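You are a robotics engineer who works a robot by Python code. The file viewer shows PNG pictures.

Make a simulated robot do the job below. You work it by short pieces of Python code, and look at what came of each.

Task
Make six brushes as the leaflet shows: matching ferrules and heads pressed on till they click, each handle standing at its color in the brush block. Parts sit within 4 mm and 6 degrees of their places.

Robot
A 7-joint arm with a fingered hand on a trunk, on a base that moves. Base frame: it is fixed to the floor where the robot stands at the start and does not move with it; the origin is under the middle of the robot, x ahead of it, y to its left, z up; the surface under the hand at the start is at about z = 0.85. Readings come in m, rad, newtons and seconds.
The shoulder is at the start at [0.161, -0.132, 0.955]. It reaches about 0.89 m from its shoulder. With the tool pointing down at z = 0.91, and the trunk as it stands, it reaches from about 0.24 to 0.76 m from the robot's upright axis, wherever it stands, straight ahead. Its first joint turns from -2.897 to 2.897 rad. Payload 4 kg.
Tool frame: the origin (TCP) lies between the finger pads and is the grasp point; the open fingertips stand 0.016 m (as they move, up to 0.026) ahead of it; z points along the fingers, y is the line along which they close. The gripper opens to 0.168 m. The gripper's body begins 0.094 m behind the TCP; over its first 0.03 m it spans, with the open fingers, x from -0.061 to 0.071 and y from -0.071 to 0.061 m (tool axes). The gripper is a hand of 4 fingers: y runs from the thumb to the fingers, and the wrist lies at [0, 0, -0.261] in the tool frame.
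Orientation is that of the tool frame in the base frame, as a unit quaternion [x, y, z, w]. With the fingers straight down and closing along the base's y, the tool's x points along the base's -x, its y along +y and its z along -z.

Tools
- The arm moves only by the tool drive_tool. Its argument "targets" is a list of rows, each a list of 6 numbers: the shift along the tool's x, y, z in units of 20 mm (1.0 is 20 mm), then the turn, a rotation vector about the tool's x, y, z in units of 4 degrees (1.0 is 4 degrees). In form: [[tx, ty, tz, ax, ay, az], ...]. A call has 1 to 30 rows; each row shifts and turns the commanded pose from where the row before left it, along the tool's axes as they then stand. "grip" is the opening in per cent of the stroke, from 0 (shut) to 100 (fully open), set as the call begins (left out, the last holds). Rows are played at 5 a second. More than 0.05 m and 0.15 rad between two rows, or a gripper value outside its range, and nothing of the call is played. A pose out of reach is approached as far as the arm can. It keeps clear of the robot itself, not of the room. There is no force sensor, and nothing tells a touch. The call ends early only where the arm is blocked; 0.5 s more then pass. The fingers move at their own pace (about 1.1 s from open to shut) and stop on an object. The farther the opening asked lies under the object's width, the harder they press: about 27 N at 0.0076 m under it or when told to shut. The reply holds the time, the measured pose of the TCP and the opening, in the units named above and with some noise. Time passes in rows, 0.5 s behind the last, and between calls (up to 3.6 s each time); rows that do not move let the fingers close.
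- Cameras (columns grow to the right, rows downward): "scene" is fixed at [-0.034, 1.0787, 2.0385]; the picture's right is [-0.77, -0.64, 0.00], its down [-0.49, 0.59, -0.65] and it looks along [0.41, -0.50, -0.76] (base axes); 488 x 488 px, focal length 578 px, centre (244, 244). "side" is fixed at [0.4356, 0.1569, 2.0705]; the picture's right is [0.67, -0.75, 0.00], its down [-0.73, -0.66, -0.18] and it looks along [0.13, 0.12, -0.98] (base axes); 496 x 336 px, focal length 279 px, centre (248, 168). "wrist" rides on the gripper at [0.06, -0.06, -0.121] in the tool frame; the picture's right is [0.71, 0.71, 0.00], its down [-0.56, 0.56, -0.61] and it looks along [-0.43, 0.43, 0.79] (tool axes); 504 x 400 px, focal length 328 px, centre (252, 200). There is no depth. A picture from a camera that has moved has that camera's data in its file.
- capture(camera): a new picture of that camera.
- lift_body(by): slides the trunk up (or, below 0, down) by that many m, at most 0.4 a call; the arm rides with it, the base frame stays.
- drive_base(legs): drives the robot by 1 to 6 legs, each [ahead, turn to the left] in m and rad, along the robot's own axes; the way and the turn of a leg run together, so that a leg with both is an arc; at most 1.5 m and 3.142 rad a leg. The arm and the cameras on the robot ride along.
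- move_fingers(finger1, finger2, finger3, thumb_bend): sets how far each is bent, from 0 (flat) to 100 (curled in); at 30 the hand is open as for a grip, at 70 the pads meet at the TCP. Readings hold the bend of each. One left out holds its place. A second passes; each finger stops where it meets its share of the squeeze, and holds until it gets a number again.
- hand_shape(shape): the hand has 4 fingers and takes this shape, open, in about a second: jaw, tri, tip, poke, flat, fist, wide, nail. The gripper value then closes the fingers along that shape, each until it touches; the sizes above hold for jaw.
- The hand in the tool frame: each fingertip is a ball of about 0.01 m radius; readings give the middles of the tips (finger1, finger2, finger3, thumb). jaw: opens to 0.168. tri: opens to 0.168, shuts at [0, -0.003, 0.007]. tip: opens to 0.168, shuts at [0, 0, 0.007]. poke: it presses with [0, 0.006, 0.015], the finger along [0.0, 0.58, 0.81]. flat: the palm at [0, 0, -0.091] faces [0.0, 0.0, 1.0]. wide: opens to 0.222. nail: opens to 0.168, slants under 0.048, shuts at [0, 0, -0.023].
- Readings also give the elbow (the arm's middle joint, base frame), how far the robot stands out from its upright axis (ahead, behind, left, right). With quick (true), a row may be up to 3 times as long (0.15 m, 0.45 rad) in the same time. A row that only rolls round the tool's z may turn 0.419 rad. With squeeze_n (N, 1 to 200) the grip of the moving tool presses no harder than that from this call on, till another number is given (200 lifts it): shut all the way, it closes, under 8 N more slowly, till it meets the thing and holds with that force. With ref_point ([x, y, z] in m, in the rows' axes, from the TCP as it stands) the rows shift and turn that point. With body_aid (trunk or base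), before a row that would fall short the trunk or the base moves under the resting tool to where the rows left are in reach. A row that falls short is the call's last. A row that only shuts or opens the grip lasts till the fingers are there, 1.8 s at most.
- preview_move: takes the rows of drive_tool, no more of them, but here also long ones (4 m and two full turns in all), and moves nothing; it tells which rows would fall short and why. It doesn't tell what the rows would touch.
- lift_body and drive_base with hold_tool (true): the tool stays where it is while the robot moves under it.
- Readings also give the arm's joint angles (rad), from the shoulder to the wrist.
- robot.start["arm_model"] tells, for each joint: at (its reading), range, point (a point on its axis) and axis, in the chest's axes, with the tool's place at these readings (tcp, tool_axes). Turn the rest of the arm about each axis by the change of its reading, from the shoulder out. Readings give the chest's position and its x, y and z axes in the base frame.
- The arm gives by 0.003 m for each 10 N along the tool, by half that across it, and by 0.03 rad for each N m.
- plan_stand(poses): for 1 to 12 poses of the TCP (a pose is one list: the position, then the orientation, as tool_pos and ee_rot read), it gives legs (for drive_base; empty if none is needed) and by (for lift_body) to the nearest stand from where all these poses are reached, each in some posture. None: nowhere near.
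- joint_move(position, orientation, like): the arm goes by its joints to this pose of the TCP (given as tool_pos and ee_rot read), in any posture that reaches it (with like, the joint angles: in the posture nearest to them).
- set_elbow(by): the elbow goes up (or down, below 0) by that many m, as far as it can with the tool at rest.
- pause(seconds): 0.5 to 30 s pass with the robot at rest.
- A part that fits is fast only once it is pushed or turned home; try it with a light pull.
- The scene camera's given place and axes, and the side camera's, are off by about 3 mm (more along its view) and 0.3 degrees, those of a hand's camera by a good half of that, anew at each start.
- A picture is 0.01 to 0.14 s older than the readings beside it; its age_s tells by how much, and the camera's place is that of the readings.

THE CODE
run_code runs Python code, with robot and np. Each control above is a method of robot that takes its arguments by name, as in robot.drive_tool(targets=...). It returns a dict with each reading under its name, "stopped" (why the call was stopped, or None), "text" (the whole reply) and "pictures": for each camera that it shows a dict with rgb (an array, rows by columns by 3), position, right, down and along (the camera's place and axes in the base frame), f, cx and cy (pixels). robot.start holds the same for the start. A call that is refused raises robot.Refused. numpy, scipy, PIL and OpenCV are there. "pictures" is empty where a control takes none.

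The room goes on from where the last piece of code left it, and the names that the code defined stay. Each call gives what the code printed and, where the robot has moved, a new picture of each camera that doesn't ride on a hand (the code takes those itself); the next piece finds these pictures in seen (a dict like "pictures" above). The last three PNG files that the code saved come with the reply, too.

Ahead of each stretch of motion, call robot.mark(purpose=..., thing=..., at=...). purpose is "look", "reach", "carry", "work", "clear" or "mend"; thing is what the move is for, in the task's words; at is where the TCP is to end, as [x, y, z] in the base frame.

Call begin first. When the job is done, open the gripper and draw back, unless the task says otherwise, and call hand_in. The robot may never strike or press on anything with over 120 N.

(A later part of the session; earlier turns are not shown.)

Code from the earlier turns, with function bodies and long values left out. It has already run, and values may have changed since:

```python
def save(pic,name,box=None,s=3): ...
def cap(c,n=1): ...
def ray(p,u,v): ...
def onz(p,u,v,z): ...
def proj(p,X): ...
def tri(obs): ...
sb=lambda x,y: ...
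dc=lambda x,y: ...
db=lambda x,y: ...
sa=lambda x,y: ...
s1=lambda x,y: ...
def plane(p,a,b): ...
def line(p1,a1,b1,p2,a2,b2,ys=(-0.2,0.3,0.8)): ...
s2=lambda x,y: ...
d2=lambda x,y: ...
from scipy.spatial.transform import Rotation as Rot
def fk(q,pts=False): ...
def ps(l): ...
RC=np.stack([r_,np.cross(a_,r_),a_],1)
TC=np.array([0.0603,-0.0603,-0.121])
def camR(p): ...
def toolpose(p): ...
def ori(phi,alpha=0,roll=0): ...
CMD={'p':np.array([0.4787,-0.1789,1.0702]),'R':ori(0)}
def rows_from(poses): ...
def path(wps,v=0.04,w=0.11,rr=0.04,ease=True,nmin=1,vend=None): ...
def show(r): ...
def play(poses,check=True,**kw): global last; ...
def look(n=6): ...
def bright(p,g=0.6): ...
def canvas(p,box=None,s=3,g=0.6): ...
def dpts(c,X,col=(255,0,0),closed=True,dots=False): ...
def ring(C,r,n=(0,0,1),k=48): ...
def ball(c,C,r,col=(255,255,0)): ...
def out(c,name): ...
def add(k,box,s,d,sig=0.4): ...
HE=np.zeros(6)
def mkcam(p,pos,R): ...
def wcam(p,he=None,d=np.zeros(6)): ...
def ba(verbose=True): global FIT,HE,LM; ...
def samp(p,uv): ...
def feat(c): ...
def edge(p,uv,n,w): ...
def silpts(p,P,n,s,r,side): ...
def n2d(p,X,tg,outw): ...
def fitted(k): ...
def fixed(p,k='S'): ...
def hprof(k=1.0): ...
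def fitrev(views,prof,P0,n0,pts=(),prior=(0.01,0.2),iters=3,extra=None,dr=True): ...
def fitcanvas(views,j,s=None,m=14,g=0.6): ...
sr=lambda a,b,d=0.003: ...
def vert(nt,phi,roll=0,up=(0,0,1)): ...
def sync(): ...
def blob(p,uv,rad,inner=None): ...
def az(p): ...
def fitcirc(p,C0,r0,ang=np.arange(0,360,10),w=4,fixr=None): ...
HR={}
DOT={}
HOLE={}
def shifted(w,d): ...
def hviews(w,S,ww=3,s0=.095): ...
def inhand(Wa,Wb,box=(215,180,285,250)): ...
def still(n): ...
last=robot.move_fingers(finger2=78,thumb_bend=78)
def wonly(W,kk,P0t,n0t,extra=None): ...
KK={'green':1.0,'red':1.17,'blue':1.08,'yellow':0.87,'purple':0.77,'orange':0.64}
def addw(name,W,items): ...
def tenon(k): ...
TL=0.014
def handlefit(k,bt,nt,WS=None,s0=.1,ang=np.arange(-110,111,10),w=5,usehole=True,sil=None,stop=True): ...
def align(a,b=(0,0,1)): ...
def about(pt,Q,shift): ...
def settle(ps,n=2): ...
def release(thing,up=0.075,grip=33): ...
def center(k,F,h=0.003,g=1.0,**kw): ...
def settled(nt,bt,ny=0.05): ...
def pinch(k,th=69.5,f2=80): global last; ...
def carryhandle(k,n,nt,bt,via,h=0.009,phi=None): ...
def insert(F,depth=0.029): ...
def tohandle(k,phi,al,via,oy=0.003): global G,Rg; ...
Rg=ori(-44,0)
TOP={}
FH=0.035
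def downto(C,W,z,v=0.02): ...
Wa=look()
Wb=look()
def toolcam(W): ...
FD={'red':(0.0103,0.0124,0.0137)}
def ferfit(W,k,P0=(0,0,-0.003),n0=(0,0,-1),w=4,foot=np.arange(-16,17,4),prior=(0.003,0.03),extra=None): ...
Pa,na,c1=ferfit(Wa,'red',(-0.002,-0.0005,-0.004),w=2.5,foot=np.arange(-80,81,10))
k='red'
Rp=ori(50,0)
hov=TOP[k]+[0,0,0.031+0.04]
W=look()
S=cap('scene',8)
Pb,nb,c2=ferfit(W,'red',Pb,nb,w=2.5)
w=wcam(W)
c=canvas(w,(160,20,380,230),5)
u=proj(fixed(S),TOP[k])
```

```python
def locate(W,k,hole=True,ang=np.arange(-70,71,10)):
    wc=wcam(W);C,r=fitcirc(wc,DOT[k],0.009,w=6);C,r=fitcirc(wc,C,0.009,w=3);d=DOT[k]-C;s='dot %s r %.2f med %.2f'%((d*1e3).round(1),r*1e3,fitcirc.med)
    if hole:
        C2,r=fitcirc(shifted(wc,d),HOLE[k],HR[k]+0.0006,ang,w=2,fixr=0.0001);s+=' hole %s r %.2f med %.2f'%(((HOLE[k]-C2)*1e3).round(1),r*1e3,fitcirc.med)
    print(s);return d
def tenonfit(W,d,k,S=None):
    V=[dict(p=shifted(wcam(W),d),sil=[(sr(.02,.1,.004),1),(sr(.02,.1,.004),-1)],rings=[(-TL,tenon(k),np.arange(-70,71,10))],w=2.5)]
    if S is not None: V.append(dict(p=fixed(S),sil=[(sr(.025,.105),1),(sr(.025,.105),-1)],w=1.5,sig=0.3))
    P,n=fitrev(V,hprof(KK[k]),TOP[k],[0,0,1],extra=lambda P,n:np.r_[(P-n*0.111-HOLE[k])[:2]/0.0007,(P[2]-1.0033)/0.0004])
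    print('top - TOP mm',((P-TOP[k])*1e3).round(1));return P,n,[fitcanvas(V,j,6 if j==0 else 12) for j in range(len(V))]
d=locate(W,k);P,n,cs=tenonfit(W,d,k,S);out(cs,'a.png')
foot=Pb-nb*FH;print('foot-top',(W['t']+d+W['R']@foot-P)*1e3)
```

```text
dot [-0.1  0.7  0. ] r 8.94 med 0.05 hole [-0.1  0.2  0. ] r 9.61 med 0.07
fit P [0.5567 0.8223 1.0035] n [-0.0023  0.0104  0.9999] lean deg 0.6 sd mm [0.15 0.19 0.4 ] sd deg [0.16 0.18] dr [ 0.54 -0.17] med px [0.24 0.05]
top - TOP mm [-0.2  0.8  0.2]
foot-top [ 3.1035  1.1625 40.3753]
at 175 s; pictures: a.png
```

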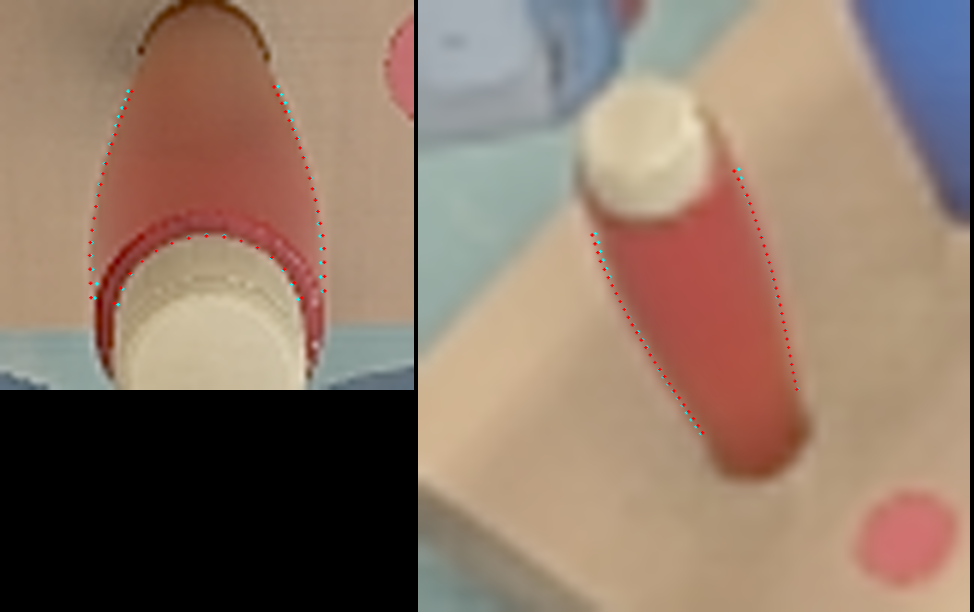

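```python
TOP['red'][:2]=[0.5568,0.8218]
def offs(W,k,foot,tgt,hole=True):
    d=locate(W,k,hole);e=W['t']+d+W['R']@foot-tgt;print('foot-target mm',(e*1e3).round(1));return e,d
e=W['t']+d+W['R']@foot-TOP[k]
play(settle(path([(CMD['p']-[e[0]*.8,e[1]*.8,e[2]-0.004],None)],v=0.012),2))
W=look();S=cap('scene',8);e,d=offs(W,k,foot,TOP[k])
w=shifted(wcam(W),d);c=canvas(w,(180,60,340,230),5);dpts(c,ring(TOP[k]-[0,0,0.034],0.0137));dpts(c,ring(DOT[k],0.009));dpts(c,ring(HOLE[k],0.0095))
u=proj(fixed(S),TOP[k]);c2=canvas(S,(u[0]-25,u[1]-35,u[0]+25,u[1]+25),14);f=W['t']+d+W['R']@foot
dpts(c2,ring(f,0.0137));dpts(c2,ring(f+[0,0,FH],0.0124));out([c,c2],'a.png')
```

```text
t 177.0 pos [0.5569, 0.8229, 1.0364] w 0.021 bend [66.0, 65.0, 65.0, 65.0] stopped None q [-0.806, -0.037, 0.634, 1.047, 0.01, 1.459, -1.566] trunk [-0.588, 0.002]
tool [0.5562 0.8216 1.039 ] err mm [1.7635 1.4388 1.2927] rot err deg [ 0.1578 -0.0333 -0.2095]
dot [ 1.1 -0.1  0. ] r 9.00 med 0.05 hole [-0.1  0.1  0. ] r 9.63 med 0.11
foot-target mm [0.7 0.2 4.7]
at 177 s; pictures: scene, side, a.png
```

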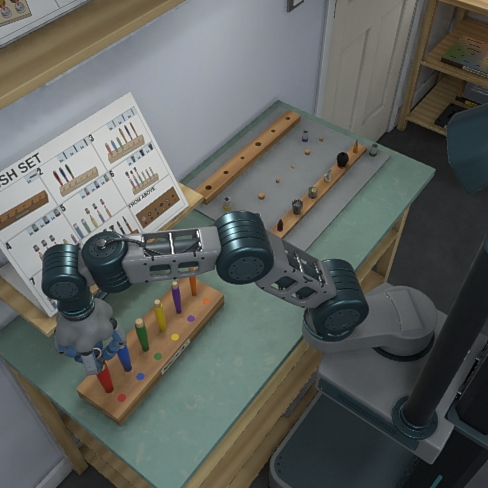

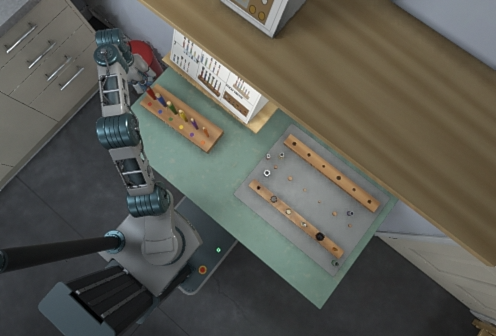

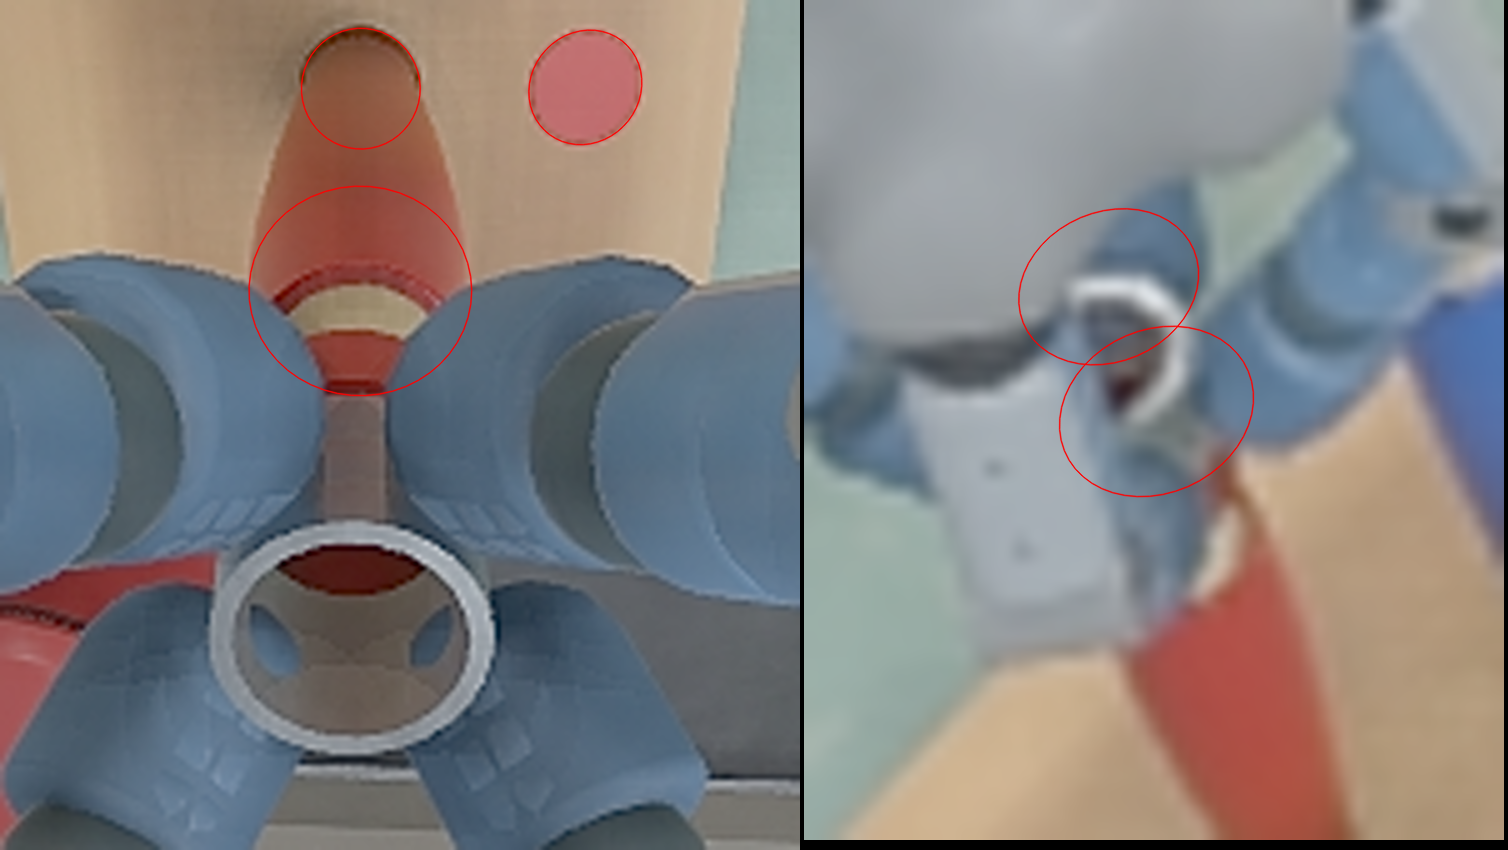

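```python
W40=W
robot.mark(purpose='work',thing='red ferrule',at=(TOP[k]+[0,0,0.018]).tolist())
p1=CMD['p']-[e[0],e[1],0.003];p2=CMD['p']-[e[0],e[1],e[2]+0.013]
play([(p1,Rp)]+[(p1+(p2-p1)*t,Rp) for t in(0.15,0.35,0.6,0.85,1,1)]);print(last['fingertips'])
W=look();e,d=offs(W,k,foot,TOP[k]);P2,n2,c2=ferfit(W,'red',Pb,nb,w=2.5,foot=[])
out([canvas(W40,(205,55,300,220),5),canvas(W,(205,55,300,220),5)],'a.png');W41=W
```

```text
t 178.8 pos [0.5558, 0.8219, 1.0219] w 0.021 bend [66.0, 65.0, 65.0, 65.0] stopped None q [-0.803, -0.04, 0.63, 1.112, 0.007, 1.398, -1.562] trunk [-0.588, 0.002]
[[0.0184, 0.0003, 0.0059], [0.0002, 0.0191, 0.006], [-0.0196, 0.0006, 0.0064], [0.0004, -0.0178, 0.0054]]
tool [0.5552 0.8217 1.0213] err mm [1.432  1.7891 1.2854] rot err deg [ 0.0743 -0.0903 -0.0907]
dot [ 1.4 -0.4  0. ] r 8.95 med 0.06 hole [-0.   0.1  0. ] r 9.61 med 0.05
foot-target mm [  0.   0. -13.]
fit P [0.0004 0.0008 0.0049] n [-0.0019  0.0046  1.    ] lean deg 0.3 sd mm [0.37 0.38 0.74] sd deg [0.47 0.5 ] dr [0.01] med px [0.05]
top in tool mm [ 0.4 -0.8 -4.9] axis [-0.002 -0.005 -1.   ] foot [ 0.5 -0.6 30.1]
at 179 s; pictures: scene, side, a.png
```

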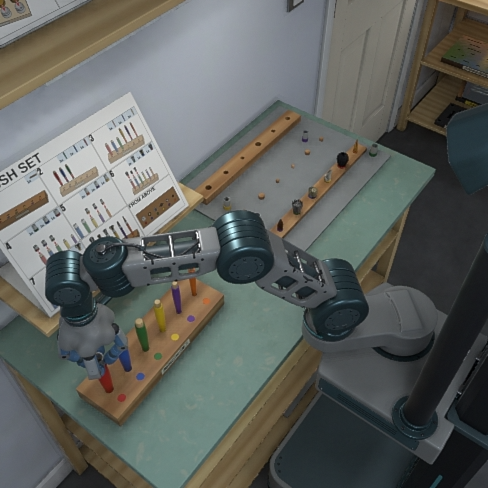

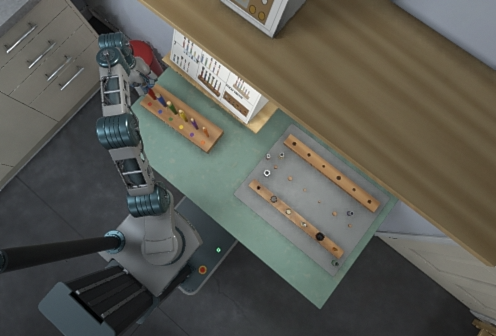

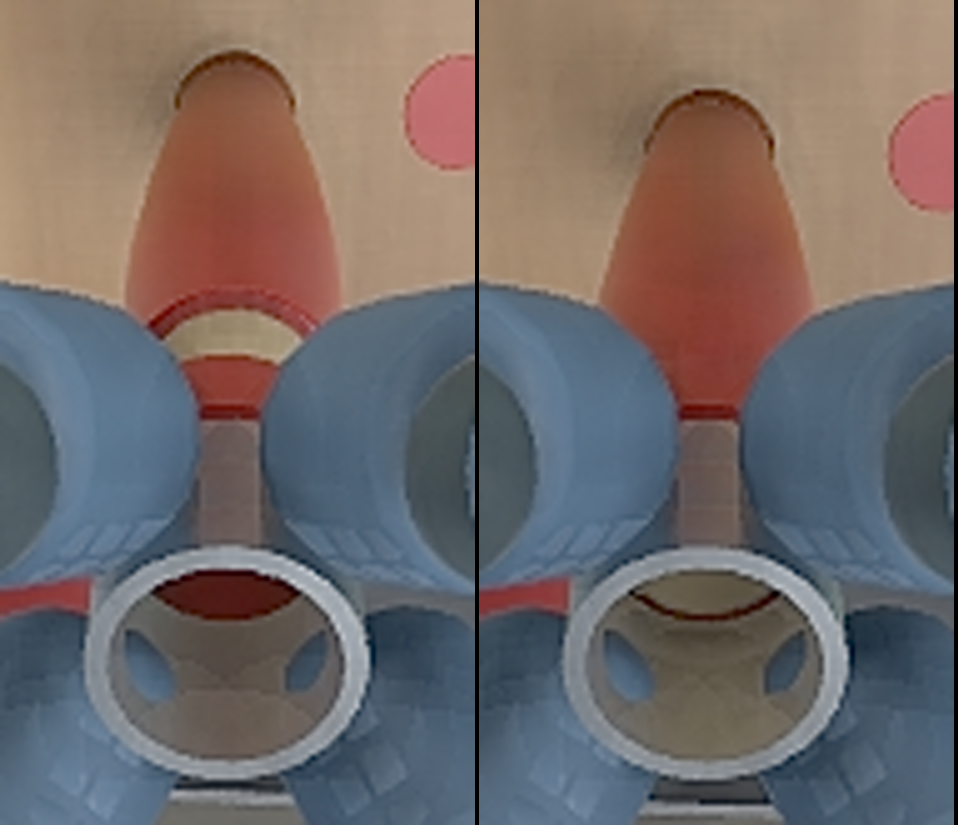

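```python
play(settle(path([(CMD['p']-[0,0,0.005],None)],v=0.003,ease=False),1));print(last['fingertips'])
W=look();e,d=offs(W,k,foot,TOP[k]);P2,n2,c2=ferfit(W,'red',Pb,nb,w=3,foot=[])
out([canvas(W41,(215,120,290,220),7),canvas(W,(215,120,290,220),7)],'a.png');W42=W
```

```text
t 179.9 pos [0.5548, 0.8212, 1.0174] w 0.0215 bend [67.0, 66.0, 66.0, 65.0] stopped None q [-0.801, -0.042, 0.63, 1.119, 0.007, 1.388, -1.56] trunk [-0.588, 0.002]
[[0.0176, -0.0002, 0.006], [0.0003, 0.0188, 0.007], [-0.0184, -0.0001, 0.0041], [0.0001, -0.0176, 0.0058]]
tool [0.5558 0.8218 1.0207] err mm [2.0289 1.9124 5.6966] rot err deg [ 0.2242 -0.1888 -0.1506]
dot [ 1. -1.  0.] r 9.02 med 0.07 hole [-0.3  0.1  0. ] r 9.63 med 0.09
foot-target mm [  0.3  -0.4 -13.6]
fit P [0.0003 0.0006 0.0055] n [0.0019 0.0004 1.    ] lean deg 0.1 sd mm [0.37 0.38 0.73] sd deg [0.47 0.5 ] dr [0.01] med px [0.06]
top in tool mm [ 0.3 -0.6 -5.5] axis [ 0.002 -0.    -1.   ] foot [ 0.2 -0.6 29.5]
at 180 s; pictures: scene, side, a.png
```

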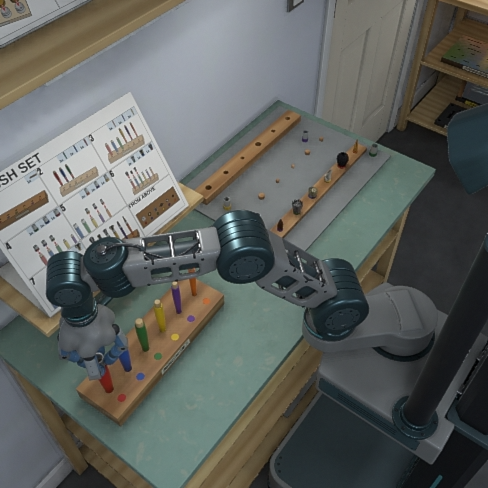

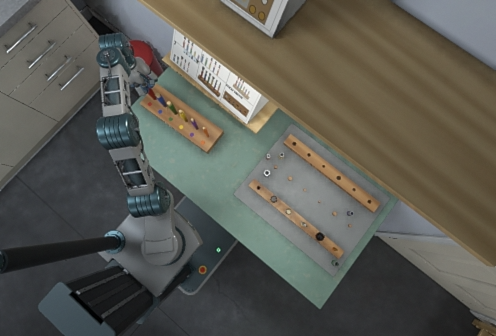

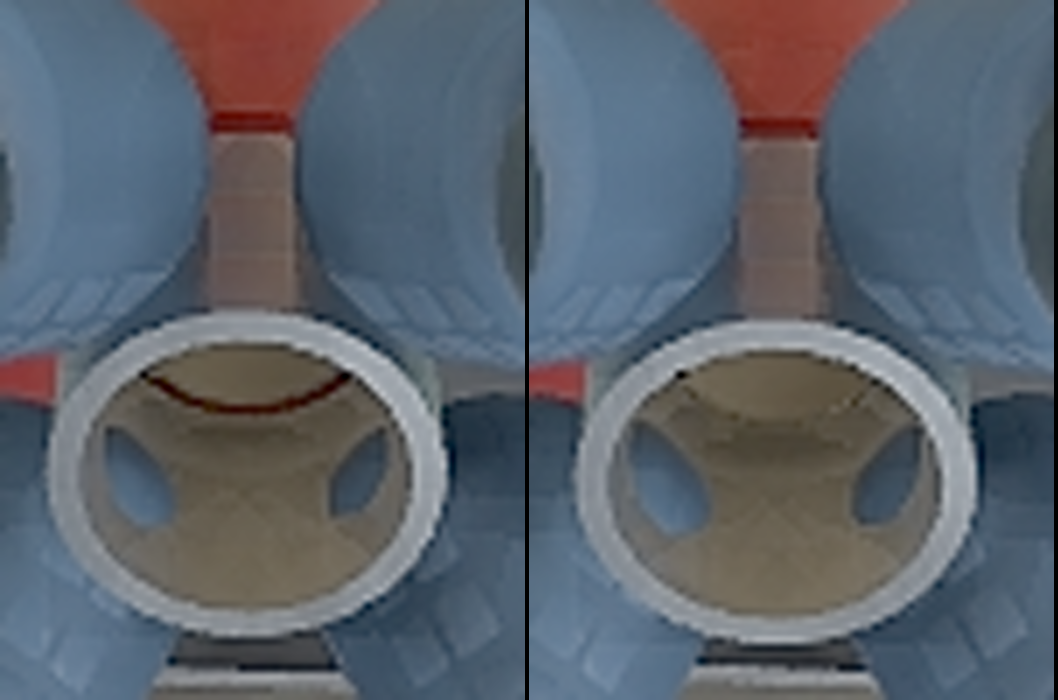

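```python
play(settle(path([(CMD['p']-[0,0,0.004],None)],v=0.002,ease=False),1));print(last['fingertips'])
W=look();e,d=offs(W,k,foot,TOP[k]);P2,n2,c2=ferfit(W,'red',P2,nb,w=3,foot=[])
out([canvas(W42,(215,120,290,220),7),canvas(W,(215,120,290,220),7)],'a.png');W43=W
for X in(W40,W41,W42,W43): print(proj(wcam(X),fitcirc(wcam(X),DOT[k],0.009,w=6)[0]),X['t'])
```

```text
t 181.0 pos [0.5557, 0.8217, 1.0186] w 0.0224 bend [67.0, 66.0, 66.0, 65.0] stopped None q [-0.801, -0.044, 0.628, 1.127, 0.005, 1.377, -1.559] trunk [-0.588, 0.002]
[[0.0165, -0.0003, 0.0048], [-0.0004, 0.019, 0.0045], [-0.0184, -0.0001, 0.0041], [0.0001, -0.0176, 0.0058]]
tool [0.5556 0.821  1.019 ] err mm [1.8116 1.0888 8.0324] rot err deg [ 0.3995 -0.4165 -0.2196]
dot [0.6 0.4 0. ] r 8.97 med 0.05 hole [-0.1  0.1  0. ] r 9.63 med 0.08
foot-target mm [ -0.2   0.3 -15.3]
fit P [0.0002 0.0007 0.0064] n [-0.0071 -0.0023  1.    ] lean deg 0.4 sd mm [0.37 0.37 0.72] sd deg [0.48 0.49] dr [0.01] med px [0.07]
top in tool mm [ 0.2 -0.7 -6.4] axis [-0.007  0.002 -1.   ] foot [ 0.5 -0.8 28.6]
[297.0456  77.7189] [0.5562 0.8216 1.039 ]
[298.6823  85.7842] [0.5552 0.8217 1.0213]
[299.3811  86.2467] [0.5558 0.8218 1.0207]
[299.7259  85.729 ] [0.5556 0.821  1.019 ]
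at 181 s; pictures: scene, side, a.png
```

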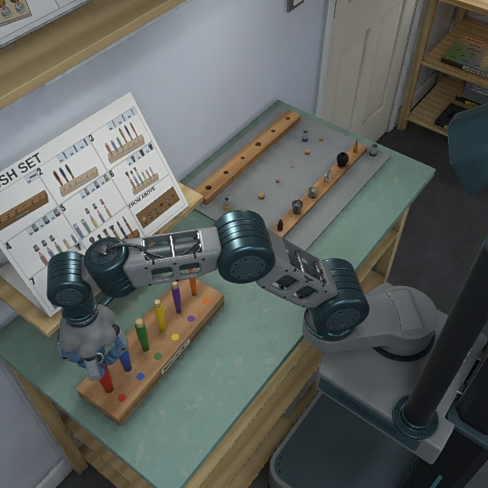

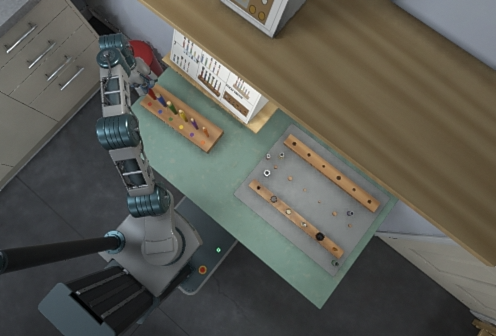

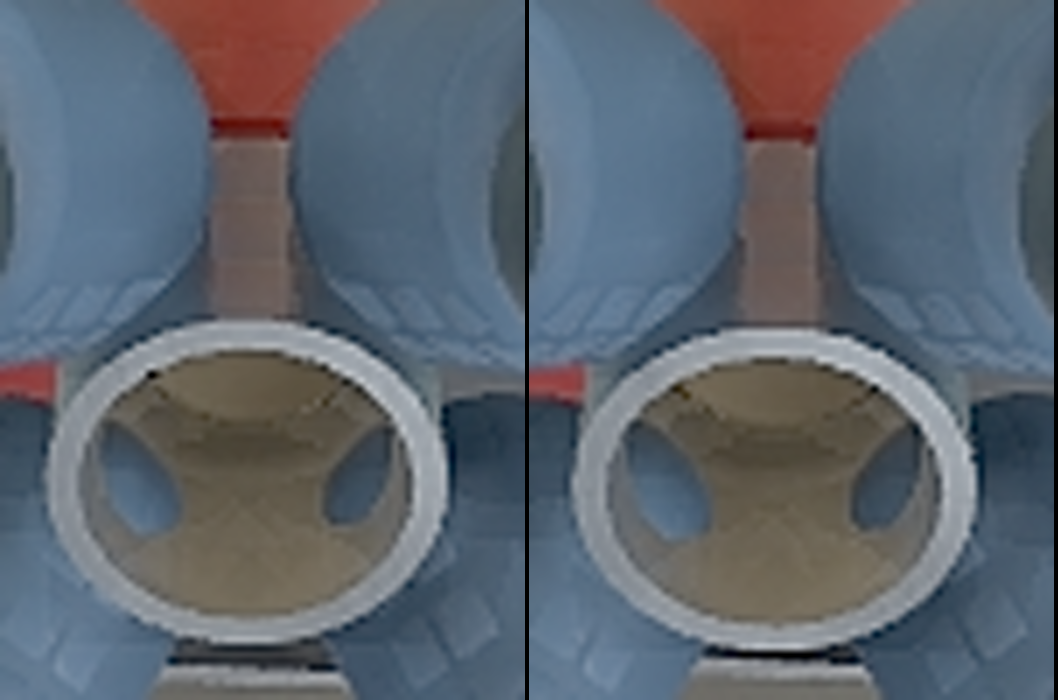

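```python
z0=CMD['p'][2]
play(settle(path([(CMD['p']+[0,0,0.009+0.004],None)],v=0.006),0));print(last['fingertips'])
W=look();e,d=offs(W,k,foot,TOP[k]);P2,n2,c2=ferfit(W,'red',Pb,nb,w=3,foot=[])
out([canvas(W43,(215,60,290,220),6),canvas(W,(215,60,290,220),6)],'a.png');W44=W
```

```text
t 182.5 pos [0.5542, 0.8207, 1.0236] w 0.022 bend [66.0, 66.0, 66.0, 65.0] stopped None q [-0.801, -0.045, 0.628, 1.103, 0.009, 1.408, -1.56] trunk [-0.588, 0.002]
[[0.0184, 0.0001, 0.0063], [-0.0004, 0.019, 0.0061], [-0.0203, 0.0008, 0.0048], [0.0005, -0.0183, 0.0064]]
tool [0.5565 0.8213 1.0258] err mm [2.7496 1.3731 1.7615] rot err deg [ 0.065  -0.1724 -0.1205]
dot [-0.6  0.1  0. ] r 9.00 med 0.06 hole [-0.1  0.   0. ] r 9.61 med 0.06
foot-target mm [-0.6  0.  -8.5]
fit P [0.0003 0.0007 0.0051] n [0.0041 0.0023 1.    ] lean deg 0.3 sd mm [0.37 0.37 0.73] sd deg [0.46 0.51] dr [0.01] med px [0.07]
top in tool mm [ 0.3 -0.7 -5.1] axis [ 0.004 -0.002 -1.   ] foot [ 0.2 -0.6 29.9]
at 182 s; pictures: scene, side, a.png
```

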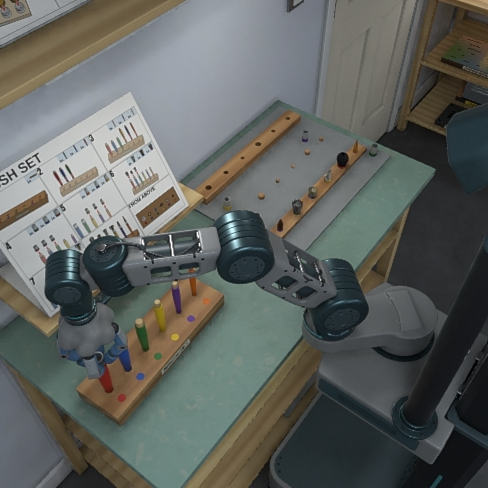

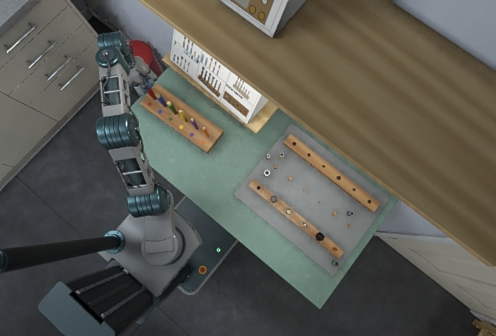

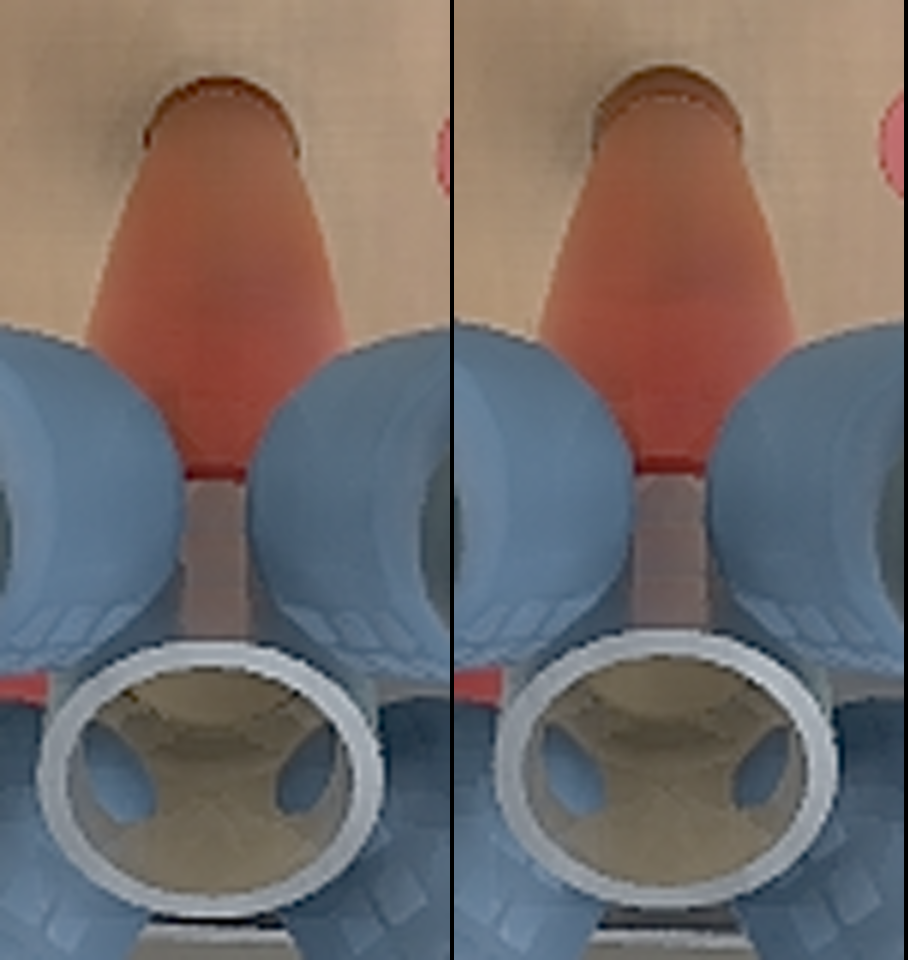

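```python
def letgo(thing,down,up=0.04,grip=28):
    if down: play(path([(CMD['p']-[0,0,down],None)],v=0.004,ease=False))
    robot.mark(purpose='clear',thing=thing,at=(CMD['p']+[0,0,up]).tolist())
    play(still(2)+path([(CMD['p']+[0,0,up],None)],v=0.02),grip=grip)
def toferrule(k,phi,via,al=0,h=0.06):
    global Rg
    Rg=ori(phi,al);Fr=LM['F'+k].copy();Fr[2]=0.8937;pre=Fr+[0,0,h]
    robot.mark(purpose='reach',thing=k+' ferrule',at=[Fr[0],Fr[1],0.892])
    dv=np.array(via[-1][0])-pre;dv[2]=0;dv*=0.025/np.linalg.norm(dv)
    play(settle(path(via+[(pre+dv+[0,0,0.03],Rg),(pre,Rg)],rr=0.05),1))
    W=look();w=wcam(W);rb=tenon(k)+0.0002
    C,r=fitcirc(w,Fr,rb,w=7,fixr=0.0002);C,r=fitcirc(w,C,rb,w=2.5);print('bore',C,round(r*1e3,2),round(fitcirc.med,2))
    C2,r2=fitcirc(w,C,r+0.002,np.arange(100,261,10),w=1.5);print('outer',C2,round(r2*1e3,2),round(fitcirc.med,2))
    C3,r3=fitcirc(w,C-[0,0,FH],r+0.0034,np.arange(-70,71,10),w=2.5);print('foot',C3,round(r3*1e3,2),round(fitcirc.med,2))
    u=proj(w,C);c=canvas(w,(u[0]-70,u[1]-70,u[0]+70,u[1]+50),7);dpts(c,ring(C,r));dpts(c,ring(C3,r3));out(c,'a.png');FD[k]=(r,r2,r3)
    return W,C
letgo('red ferrule',0.004);W45=look()
W,C=toferrule('blue',-13,[([0.51,0.72,1.075],ori(44,0)),([0.53,0.42,1.04],ori(12,0))])
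out(canvas(W45,(170,20,340,230),4),'b.png')
```

```text
t 183.2 pos [0.5552, 0.821, 1.0204] w 0.0215 bend [66.0, 65.0, 66.0, 65.0] stopped None q [-0.801, -0.045, 0.625, 1.121, 0.007, 1.395, -1.559] trunk [-0.588, 0.002]
t 185.8 pos [0.5545, 0.8208, 1.0595] w 0.0483 bend [59.0, 59.0, 59.0, 59.0] stopped None q [-0.799, -0.049, 0.628, 0.979, 0.021, 1.532, -1.571] trunk [-0.588, 0.002]
tool [0.5548 0.82   1.0599] err mm [ 1.0817  0.0881 -0.0887] rot err deg [ 0.1593 -0.096  -0.2505]
t 190.1 pos [0.6333, 0.2232, 0.9541] w 0.0483 bend [59.0, 59.0, 59.0, 59.0] stopped None q [0.014, 0.365, 0.202, 2.0, 0.002, 0.937, -1.682] trunk [-0.588, 0.002]
tool [0.6344 0.2248 0.9549] err mm [2.2296 3.0796 1.1536] rot err deg [-0.0774 -0.0907  0.127 ]
bore [0.6324 0.2241 0.8937] 9.36 0.06
outer [0.6323 0.224  0.8937] 11.44 0.11
foot [0.6328 0.2242 0.8587] 12.9 0.04
at 190 s; pictures: scene, side, a.png, b.png
```

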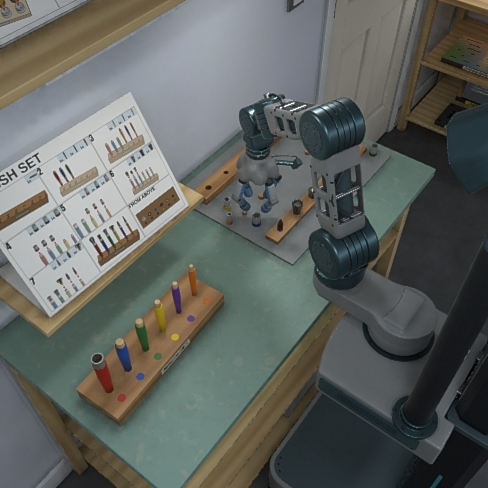

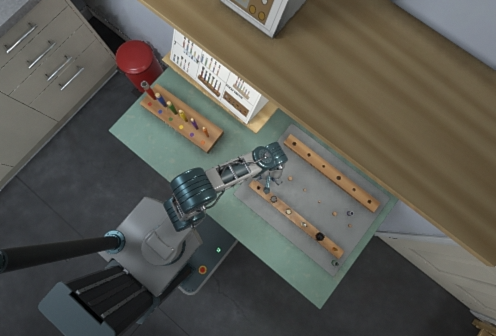

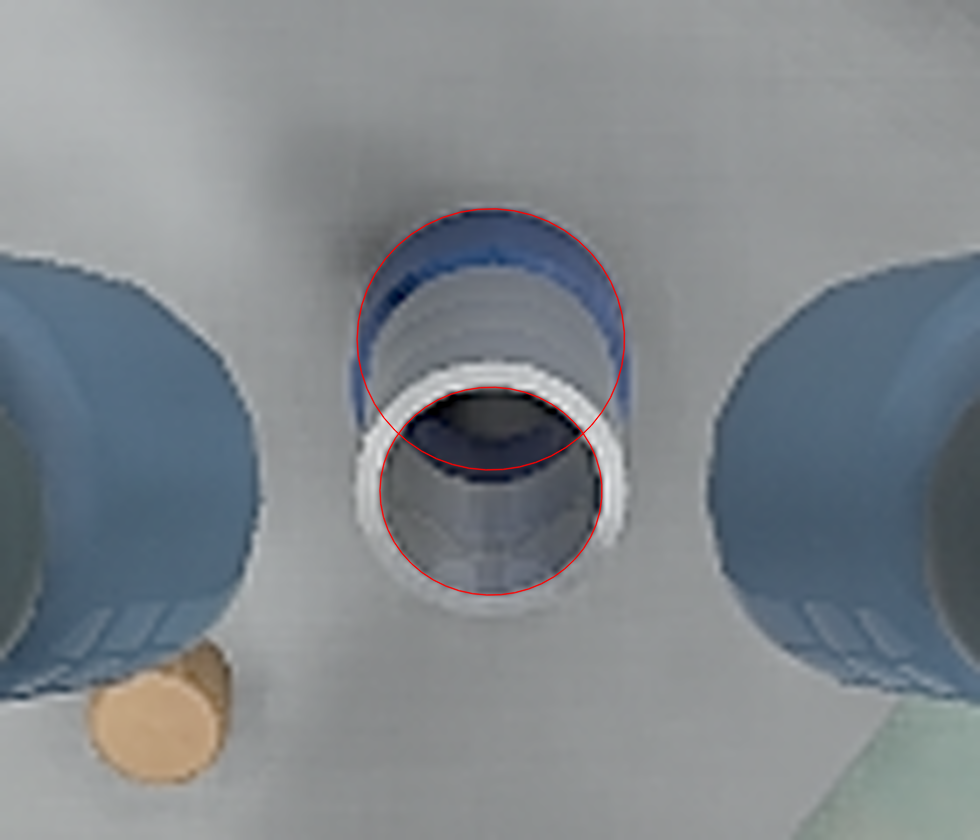

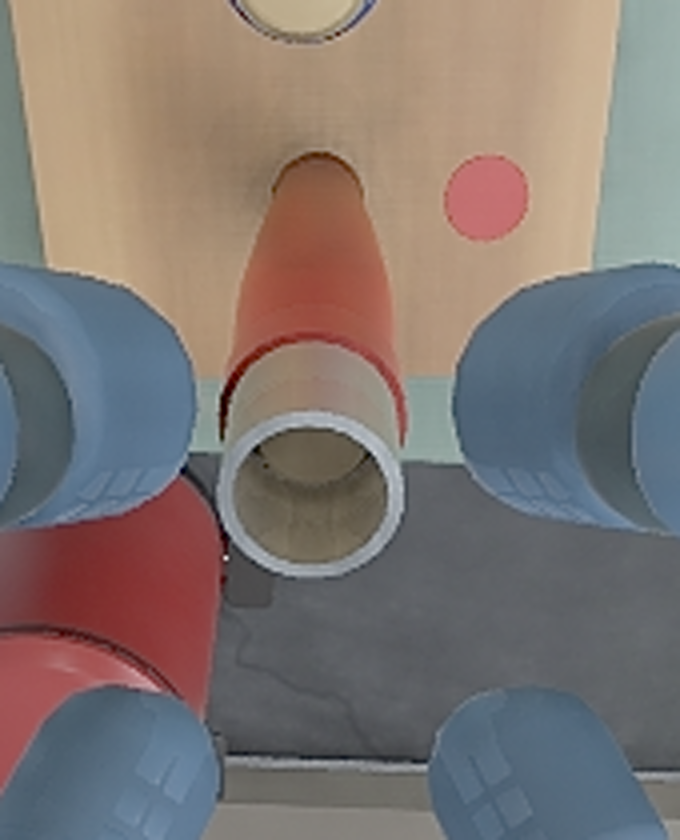

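```python
def takeferrule(k,W,C,z=0.891,g=0.7):
    d=(C-W['t'])*g;p=np.array([CMD['p'][0]+d[0],CMD['p'][1]+d[1],z])
    play(path([(np.array([p[0],p[1],z+0.03]),None),(p,None)],v=0.02,rr=0.01))
    play(still(3),grip=round((2*FD[k][1]-0.008)/0.168*100,1),squeeze_n=25);print(last['fingertips'])
    Wb=look();P,n,c=ferfit(Wb,k,(0,0,-0.0035),w=4,foot=[]);P,n,c=ferfit(Wb,k,P,w=2.5,foot=np.arange(-12,13,4),prior=(0.003,0.02));out(canvas(Wb,(190,100,315,240),6),'b.png');return P,n
Pb,nb=takeferrule('blue',W,C)
```

```text
t 191.7 pos [0.6326, 0.223, 0.8911] w 0.0483 bend [59.0, 59.0, 59.0, 59.0] stopped None q [0.019, 0.36, 0.339, 2.068, 0.002, 0.731, -1.684] trunk [-0.588, 0.002]
t 193.3 pos [0.6325, 0.223, 0.8913] w 0.0241 bend [67.0, 67.0, 67.0, 65.0] stopped None q [0.019, 0.36, 0.339, 2.07, 0.002, 0.731, -1.684] trunk [-0.588, 0.002]
[[0.0174, -0.0002, 0.0054], [0.001, 0.0177, 0.0053], [-0.0166, 0.0003, 0.0049], [-0.0001, -0.0176, 0.0041]]
tool [0.6336 0.223  0.8908] err mm [ 2.8445  1.756  -0.1894] rot err deg [-0.0859 -0.2198  0.0505]
fit P [0.0016 0.001  0.0026] n [-0.0017 -0.0233  0.9997] lean deg 1.3 sd mm [0.38 0.39 0.77] sd deg [0.51 0.54] dr [0.] med px [0.07]
top in tool mm [ 1.6 -1.  -2.6] axis [-0.002  0.023 -1.   ] foot [ 1.7 -1.8 32.4]
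fit P [0.001  0.0004 0.0014] n [ 0.0094 -0.011   0.9999] lean deg 0.8 sd mm [0.28 0.28 0.56] sd deg [0.37 0.37] dr [0.03] med px [0.11]
top in tool mm [ 1.  -0.4 -1.4] axis [ 0.009  0.011 -1.   ] foot [ 0.7 -0.8 33.6]
at 193 s; pictures: scene, side, b.png
```

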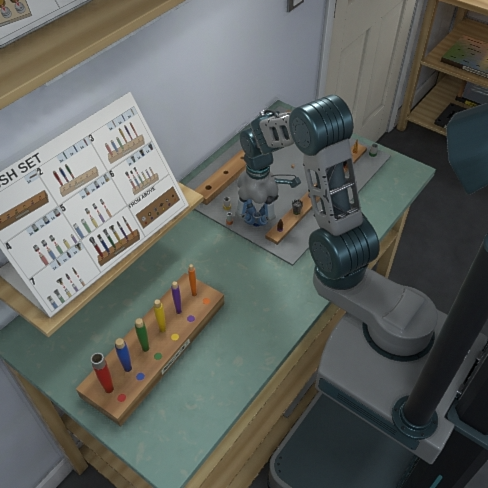

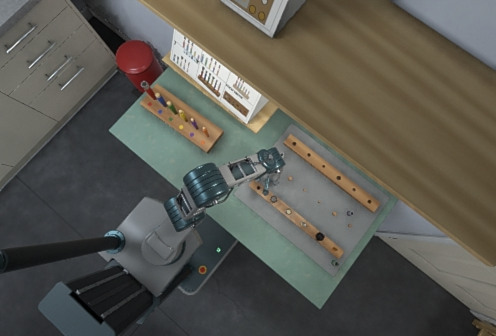

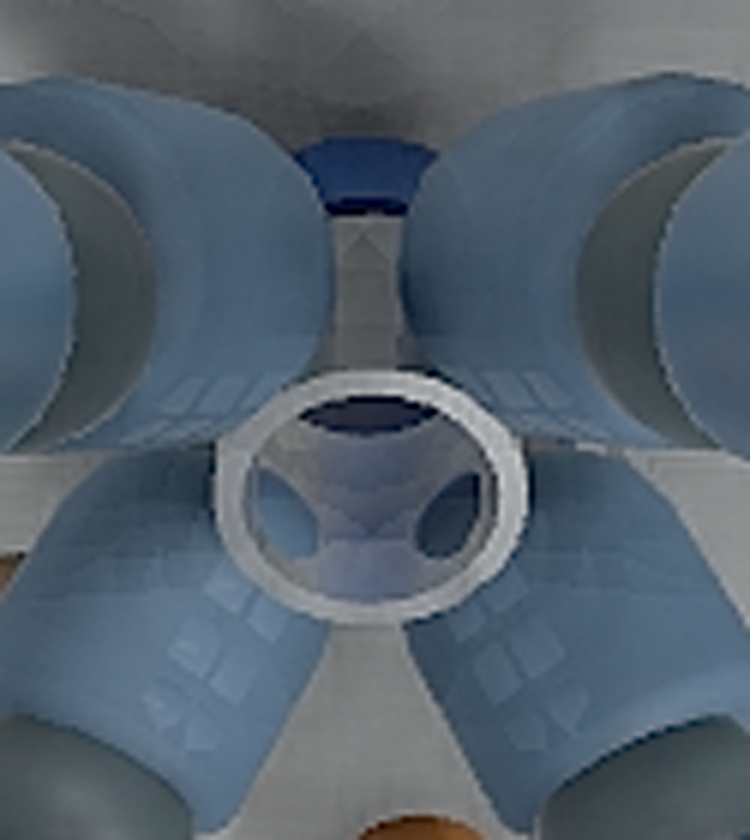

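```python
def tenonfit(W,d,k,S=None,arc=40):
    V=[dict(p=shifted(wcam(W),d),sil=[(sr(.04,.1,.004),1),(sr(.04,.1,.004),-1)],rings=[(-TL,tenon(k)-0.0004,np.arange(-arc,arc+1,8))],w=3)]
    if S is not None: V.append(dict(p=fixed(S),sil=[(sr(.05,.105),1),(sr(.05,.105),-1)],w=1.5,sig=0.3))
    P,n=fitrev(V,hprof(KK[k]),TOP[k],[0,0,1],extra=lambda P,n:np.r_[(P-n*0.111-HOLE[k])[:2]/0.0007,(P[2]-1.0033)/0.0004])
    print('top - TOP mm',((P-TOP[k])*1e3).round(1));return P,n,[fitcanvas(V,j,6 if j==0 else 12,m=20) for j in range(len(V))]
def check_ferrule(k,P,n):
    W=look();S=cap('scene',8);P2,n2,c=ferfit(W,k,P,n,w=2.5,foot=[],prior=(0.001,0.015))
    foot=P2-n2*FH;e,d=offs(W,k,foot,TOP[k]);T,nn,cs=tenonfit(W,d,k,S)
    w=shifted(wcam(W),d);c=canvas(w,(205,70,300,215),6);dpts(c,ring(W['t']+d+W['R']@foot,FD[k][2])[20:21]);out([c]+cs,'a.png')
    return dict(W=W,e=e,foot=foot,P=P2,n=n2,T=T,d=d)
def carryferrule(k,P,n,via,phi=50,h=0.006,up=0.06):
    Rp=align(ori(phi,0)@n)@ori(phi,0) if np.hypot(n[0],n[1])>0.04 else ori(phi,0);foot=P-n*FH;hov=TOP[k]+[0,0,h]-Rp@foot
    robot.mark(purpose='carry',thing=k+' ferrule',at=(hov-[0,0,h+0.0135]).tolist())
    play(settle(path([(CMD['p']+[0,0,up],None)]+via+[(hov+[-0.004,-0.004,0.035],Rp),(hov,Rp)],rr=0.035),3));print(last['fingertips'])
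    return check_ferrule(k,P,n)
Pb=np.array([0.0013,-0.0007,-0.002]);nb=np.array([0,0,-1.])
F=carryferrule('blue',Pb,nb,[([0.53,0.40,1.05],ori(10,0)),([0.51,0.69,1.075],ori(44,0))])
```

```text
t 198.2 pos [0.5623, 0.7648, 1.0417] w 0.0241 bend [67.0, 67.0, 67.0, 65.0] stopped None q [-0.733, -0.049, 0.452, 1.316, 0.026, 1.372, -1.639] trunk [-0.588, 0.002]
[[0.0174, -0.0002, 0.0054], [-0.0006, 0.0172, 0.0054], [-0.0166, 0.0003, 0.0049], [-0.0002, -0.0162, 0.0046]]
tool [0.5632 0.7647 1.0441] err mm [0.387  1.5941 1.8373] rot err deg [-0.08   -0.3741 -0.3712]
fit P [0.0011 0.0011 0.0024] n [-0.0013 -0.0042  1.    ] lean deg 0.3 sd mm [0.3 0.3 0.6] sd deg [0.45 0.46] dr [0.02] med px [0.08]
top in tool mm [ 1.1 -1.1 -2.4] axis [-0.001  0.004 -1.   ] foot [ 1.2 -1.3 32.6]
dot [-0.  -0.1  0. ] r 8.90 med 0.04 hole [-0.1  0.4  0. ] r 8.91 med 0.06
foot-target mm [1.1 1.2 8.2]
fit P [0.5623 0.7625 1.0035] n [-0.0046  0.0096  0.9999] lean deg 0.6 sd mm [0.16 0.23 0.42] sd deg [0.15 0.19] dr [ 0.59 -0.18] med px [0.09 0.04]
top - TOP mm [-0.2  0.8  0.2]
at 198 s; pictures: scene, side, a.png
```

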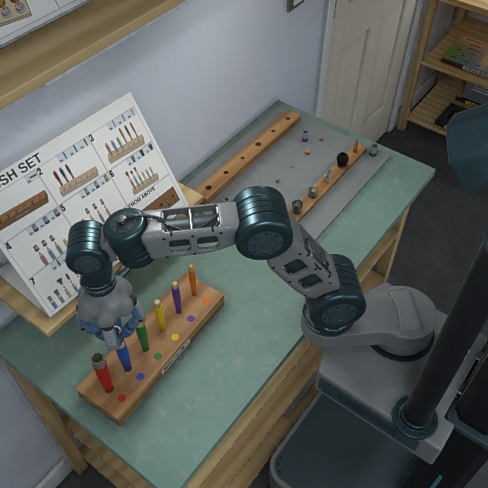

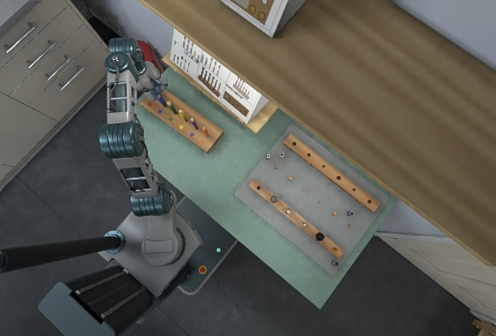

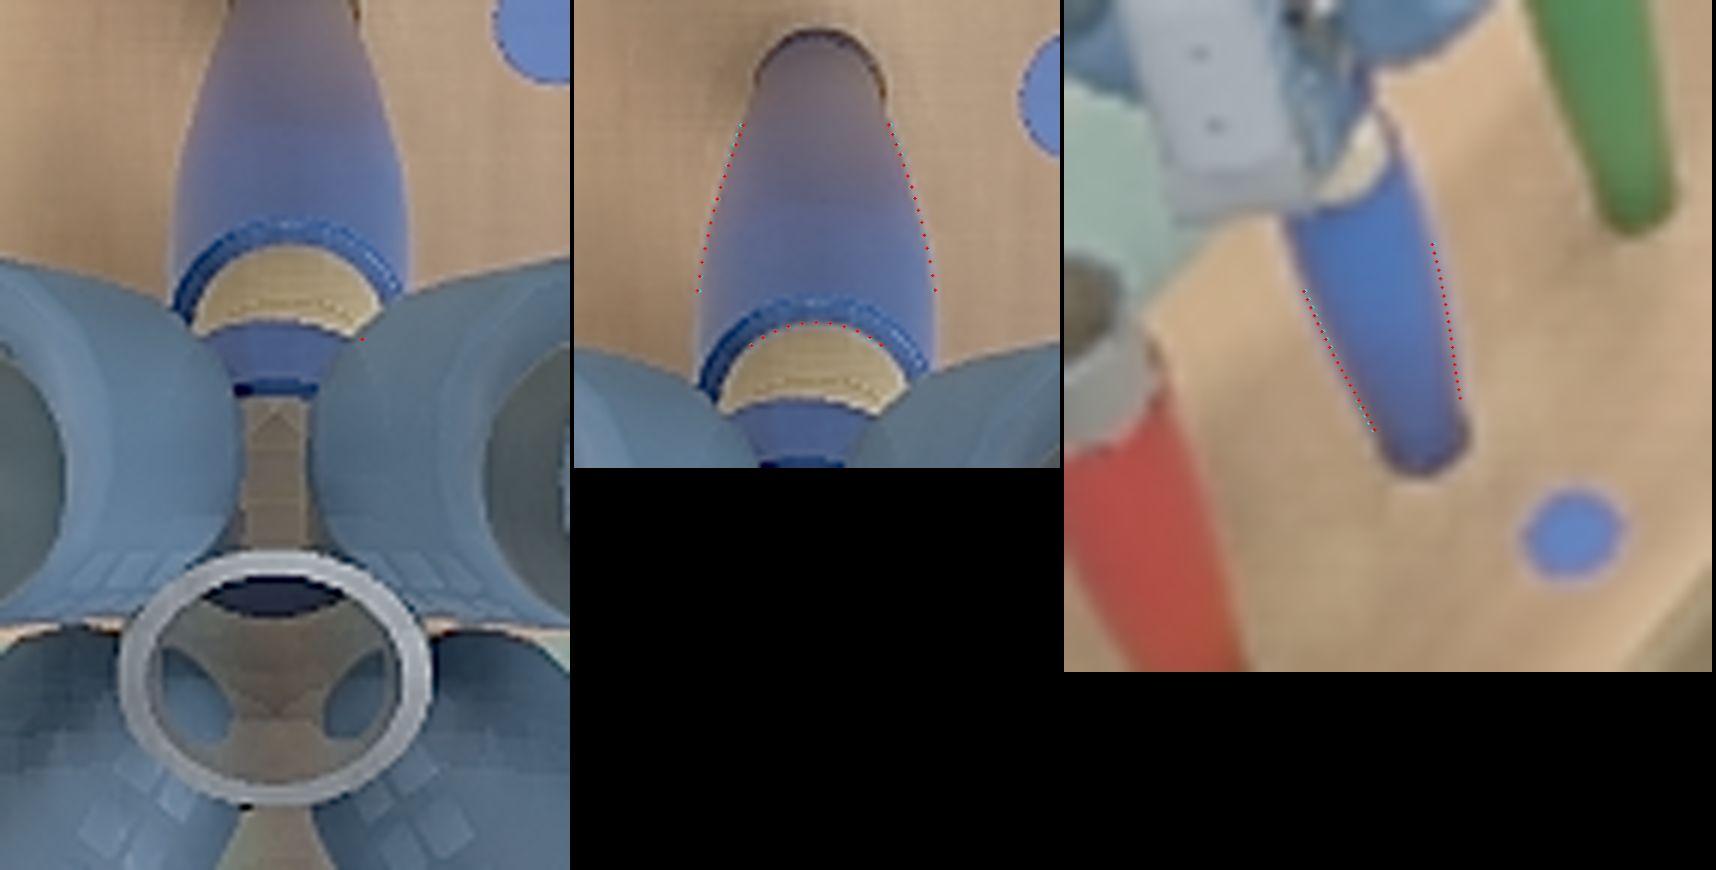

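```python
def starton(k,F,e,depth=0.008,thing='ferrule'):
    R=CMD['R'].copy();p1=CMD['p']-[e[0],e[1],max(e[2]-0.003,0.001)];p2=CMD['p']-[e[0],e[1],e[2]+depth]
    robot.mark(purpose='work',thing=k+' '+thing,at=(p2-[0,0,0.005]).tolist())
    play([(p1,R)]+[(p1+(p2-p1)*t,R) for t in(0.1,0.3,0.55,0.8,1)])
    W=look();print('in-hand shift px',inhand(F['W'],W,(220,158,284,214)));offs(W,k,F['foot'],TOP[k],False)
    out([canvas(F['W'],(205,70,300,215),6),canvas(W,(205,70,300,215),6)],'a.png');return W
W50=starton('blue',F,np.array([0.0012,0.0009,0.0078]))
```

```text
t 199.8 pos [0.5639, 0.764, 1.0247] w 0.0241 bend [67.0, 67.0, 67.0, 65.0] stopped None q [-0.73, -0.051, 0.457, 1.367, 0.019, 1.316, -1.634] trunk [-0.588, 0.002]
tool [0.5637 0.7645 1.0273] err mm [2.086  2.2478 0.7957] rot err deg [-0.0524 -0.2189 -0.3219]
in-hand shift px [-0.07  0.08]
dot [-0.3 -0.6  0. ] r 8.90 med 0.03
foot-target mm [ 1.2  0.5 -8.6]
at 200 s; pictures: scene, side, a.png
```

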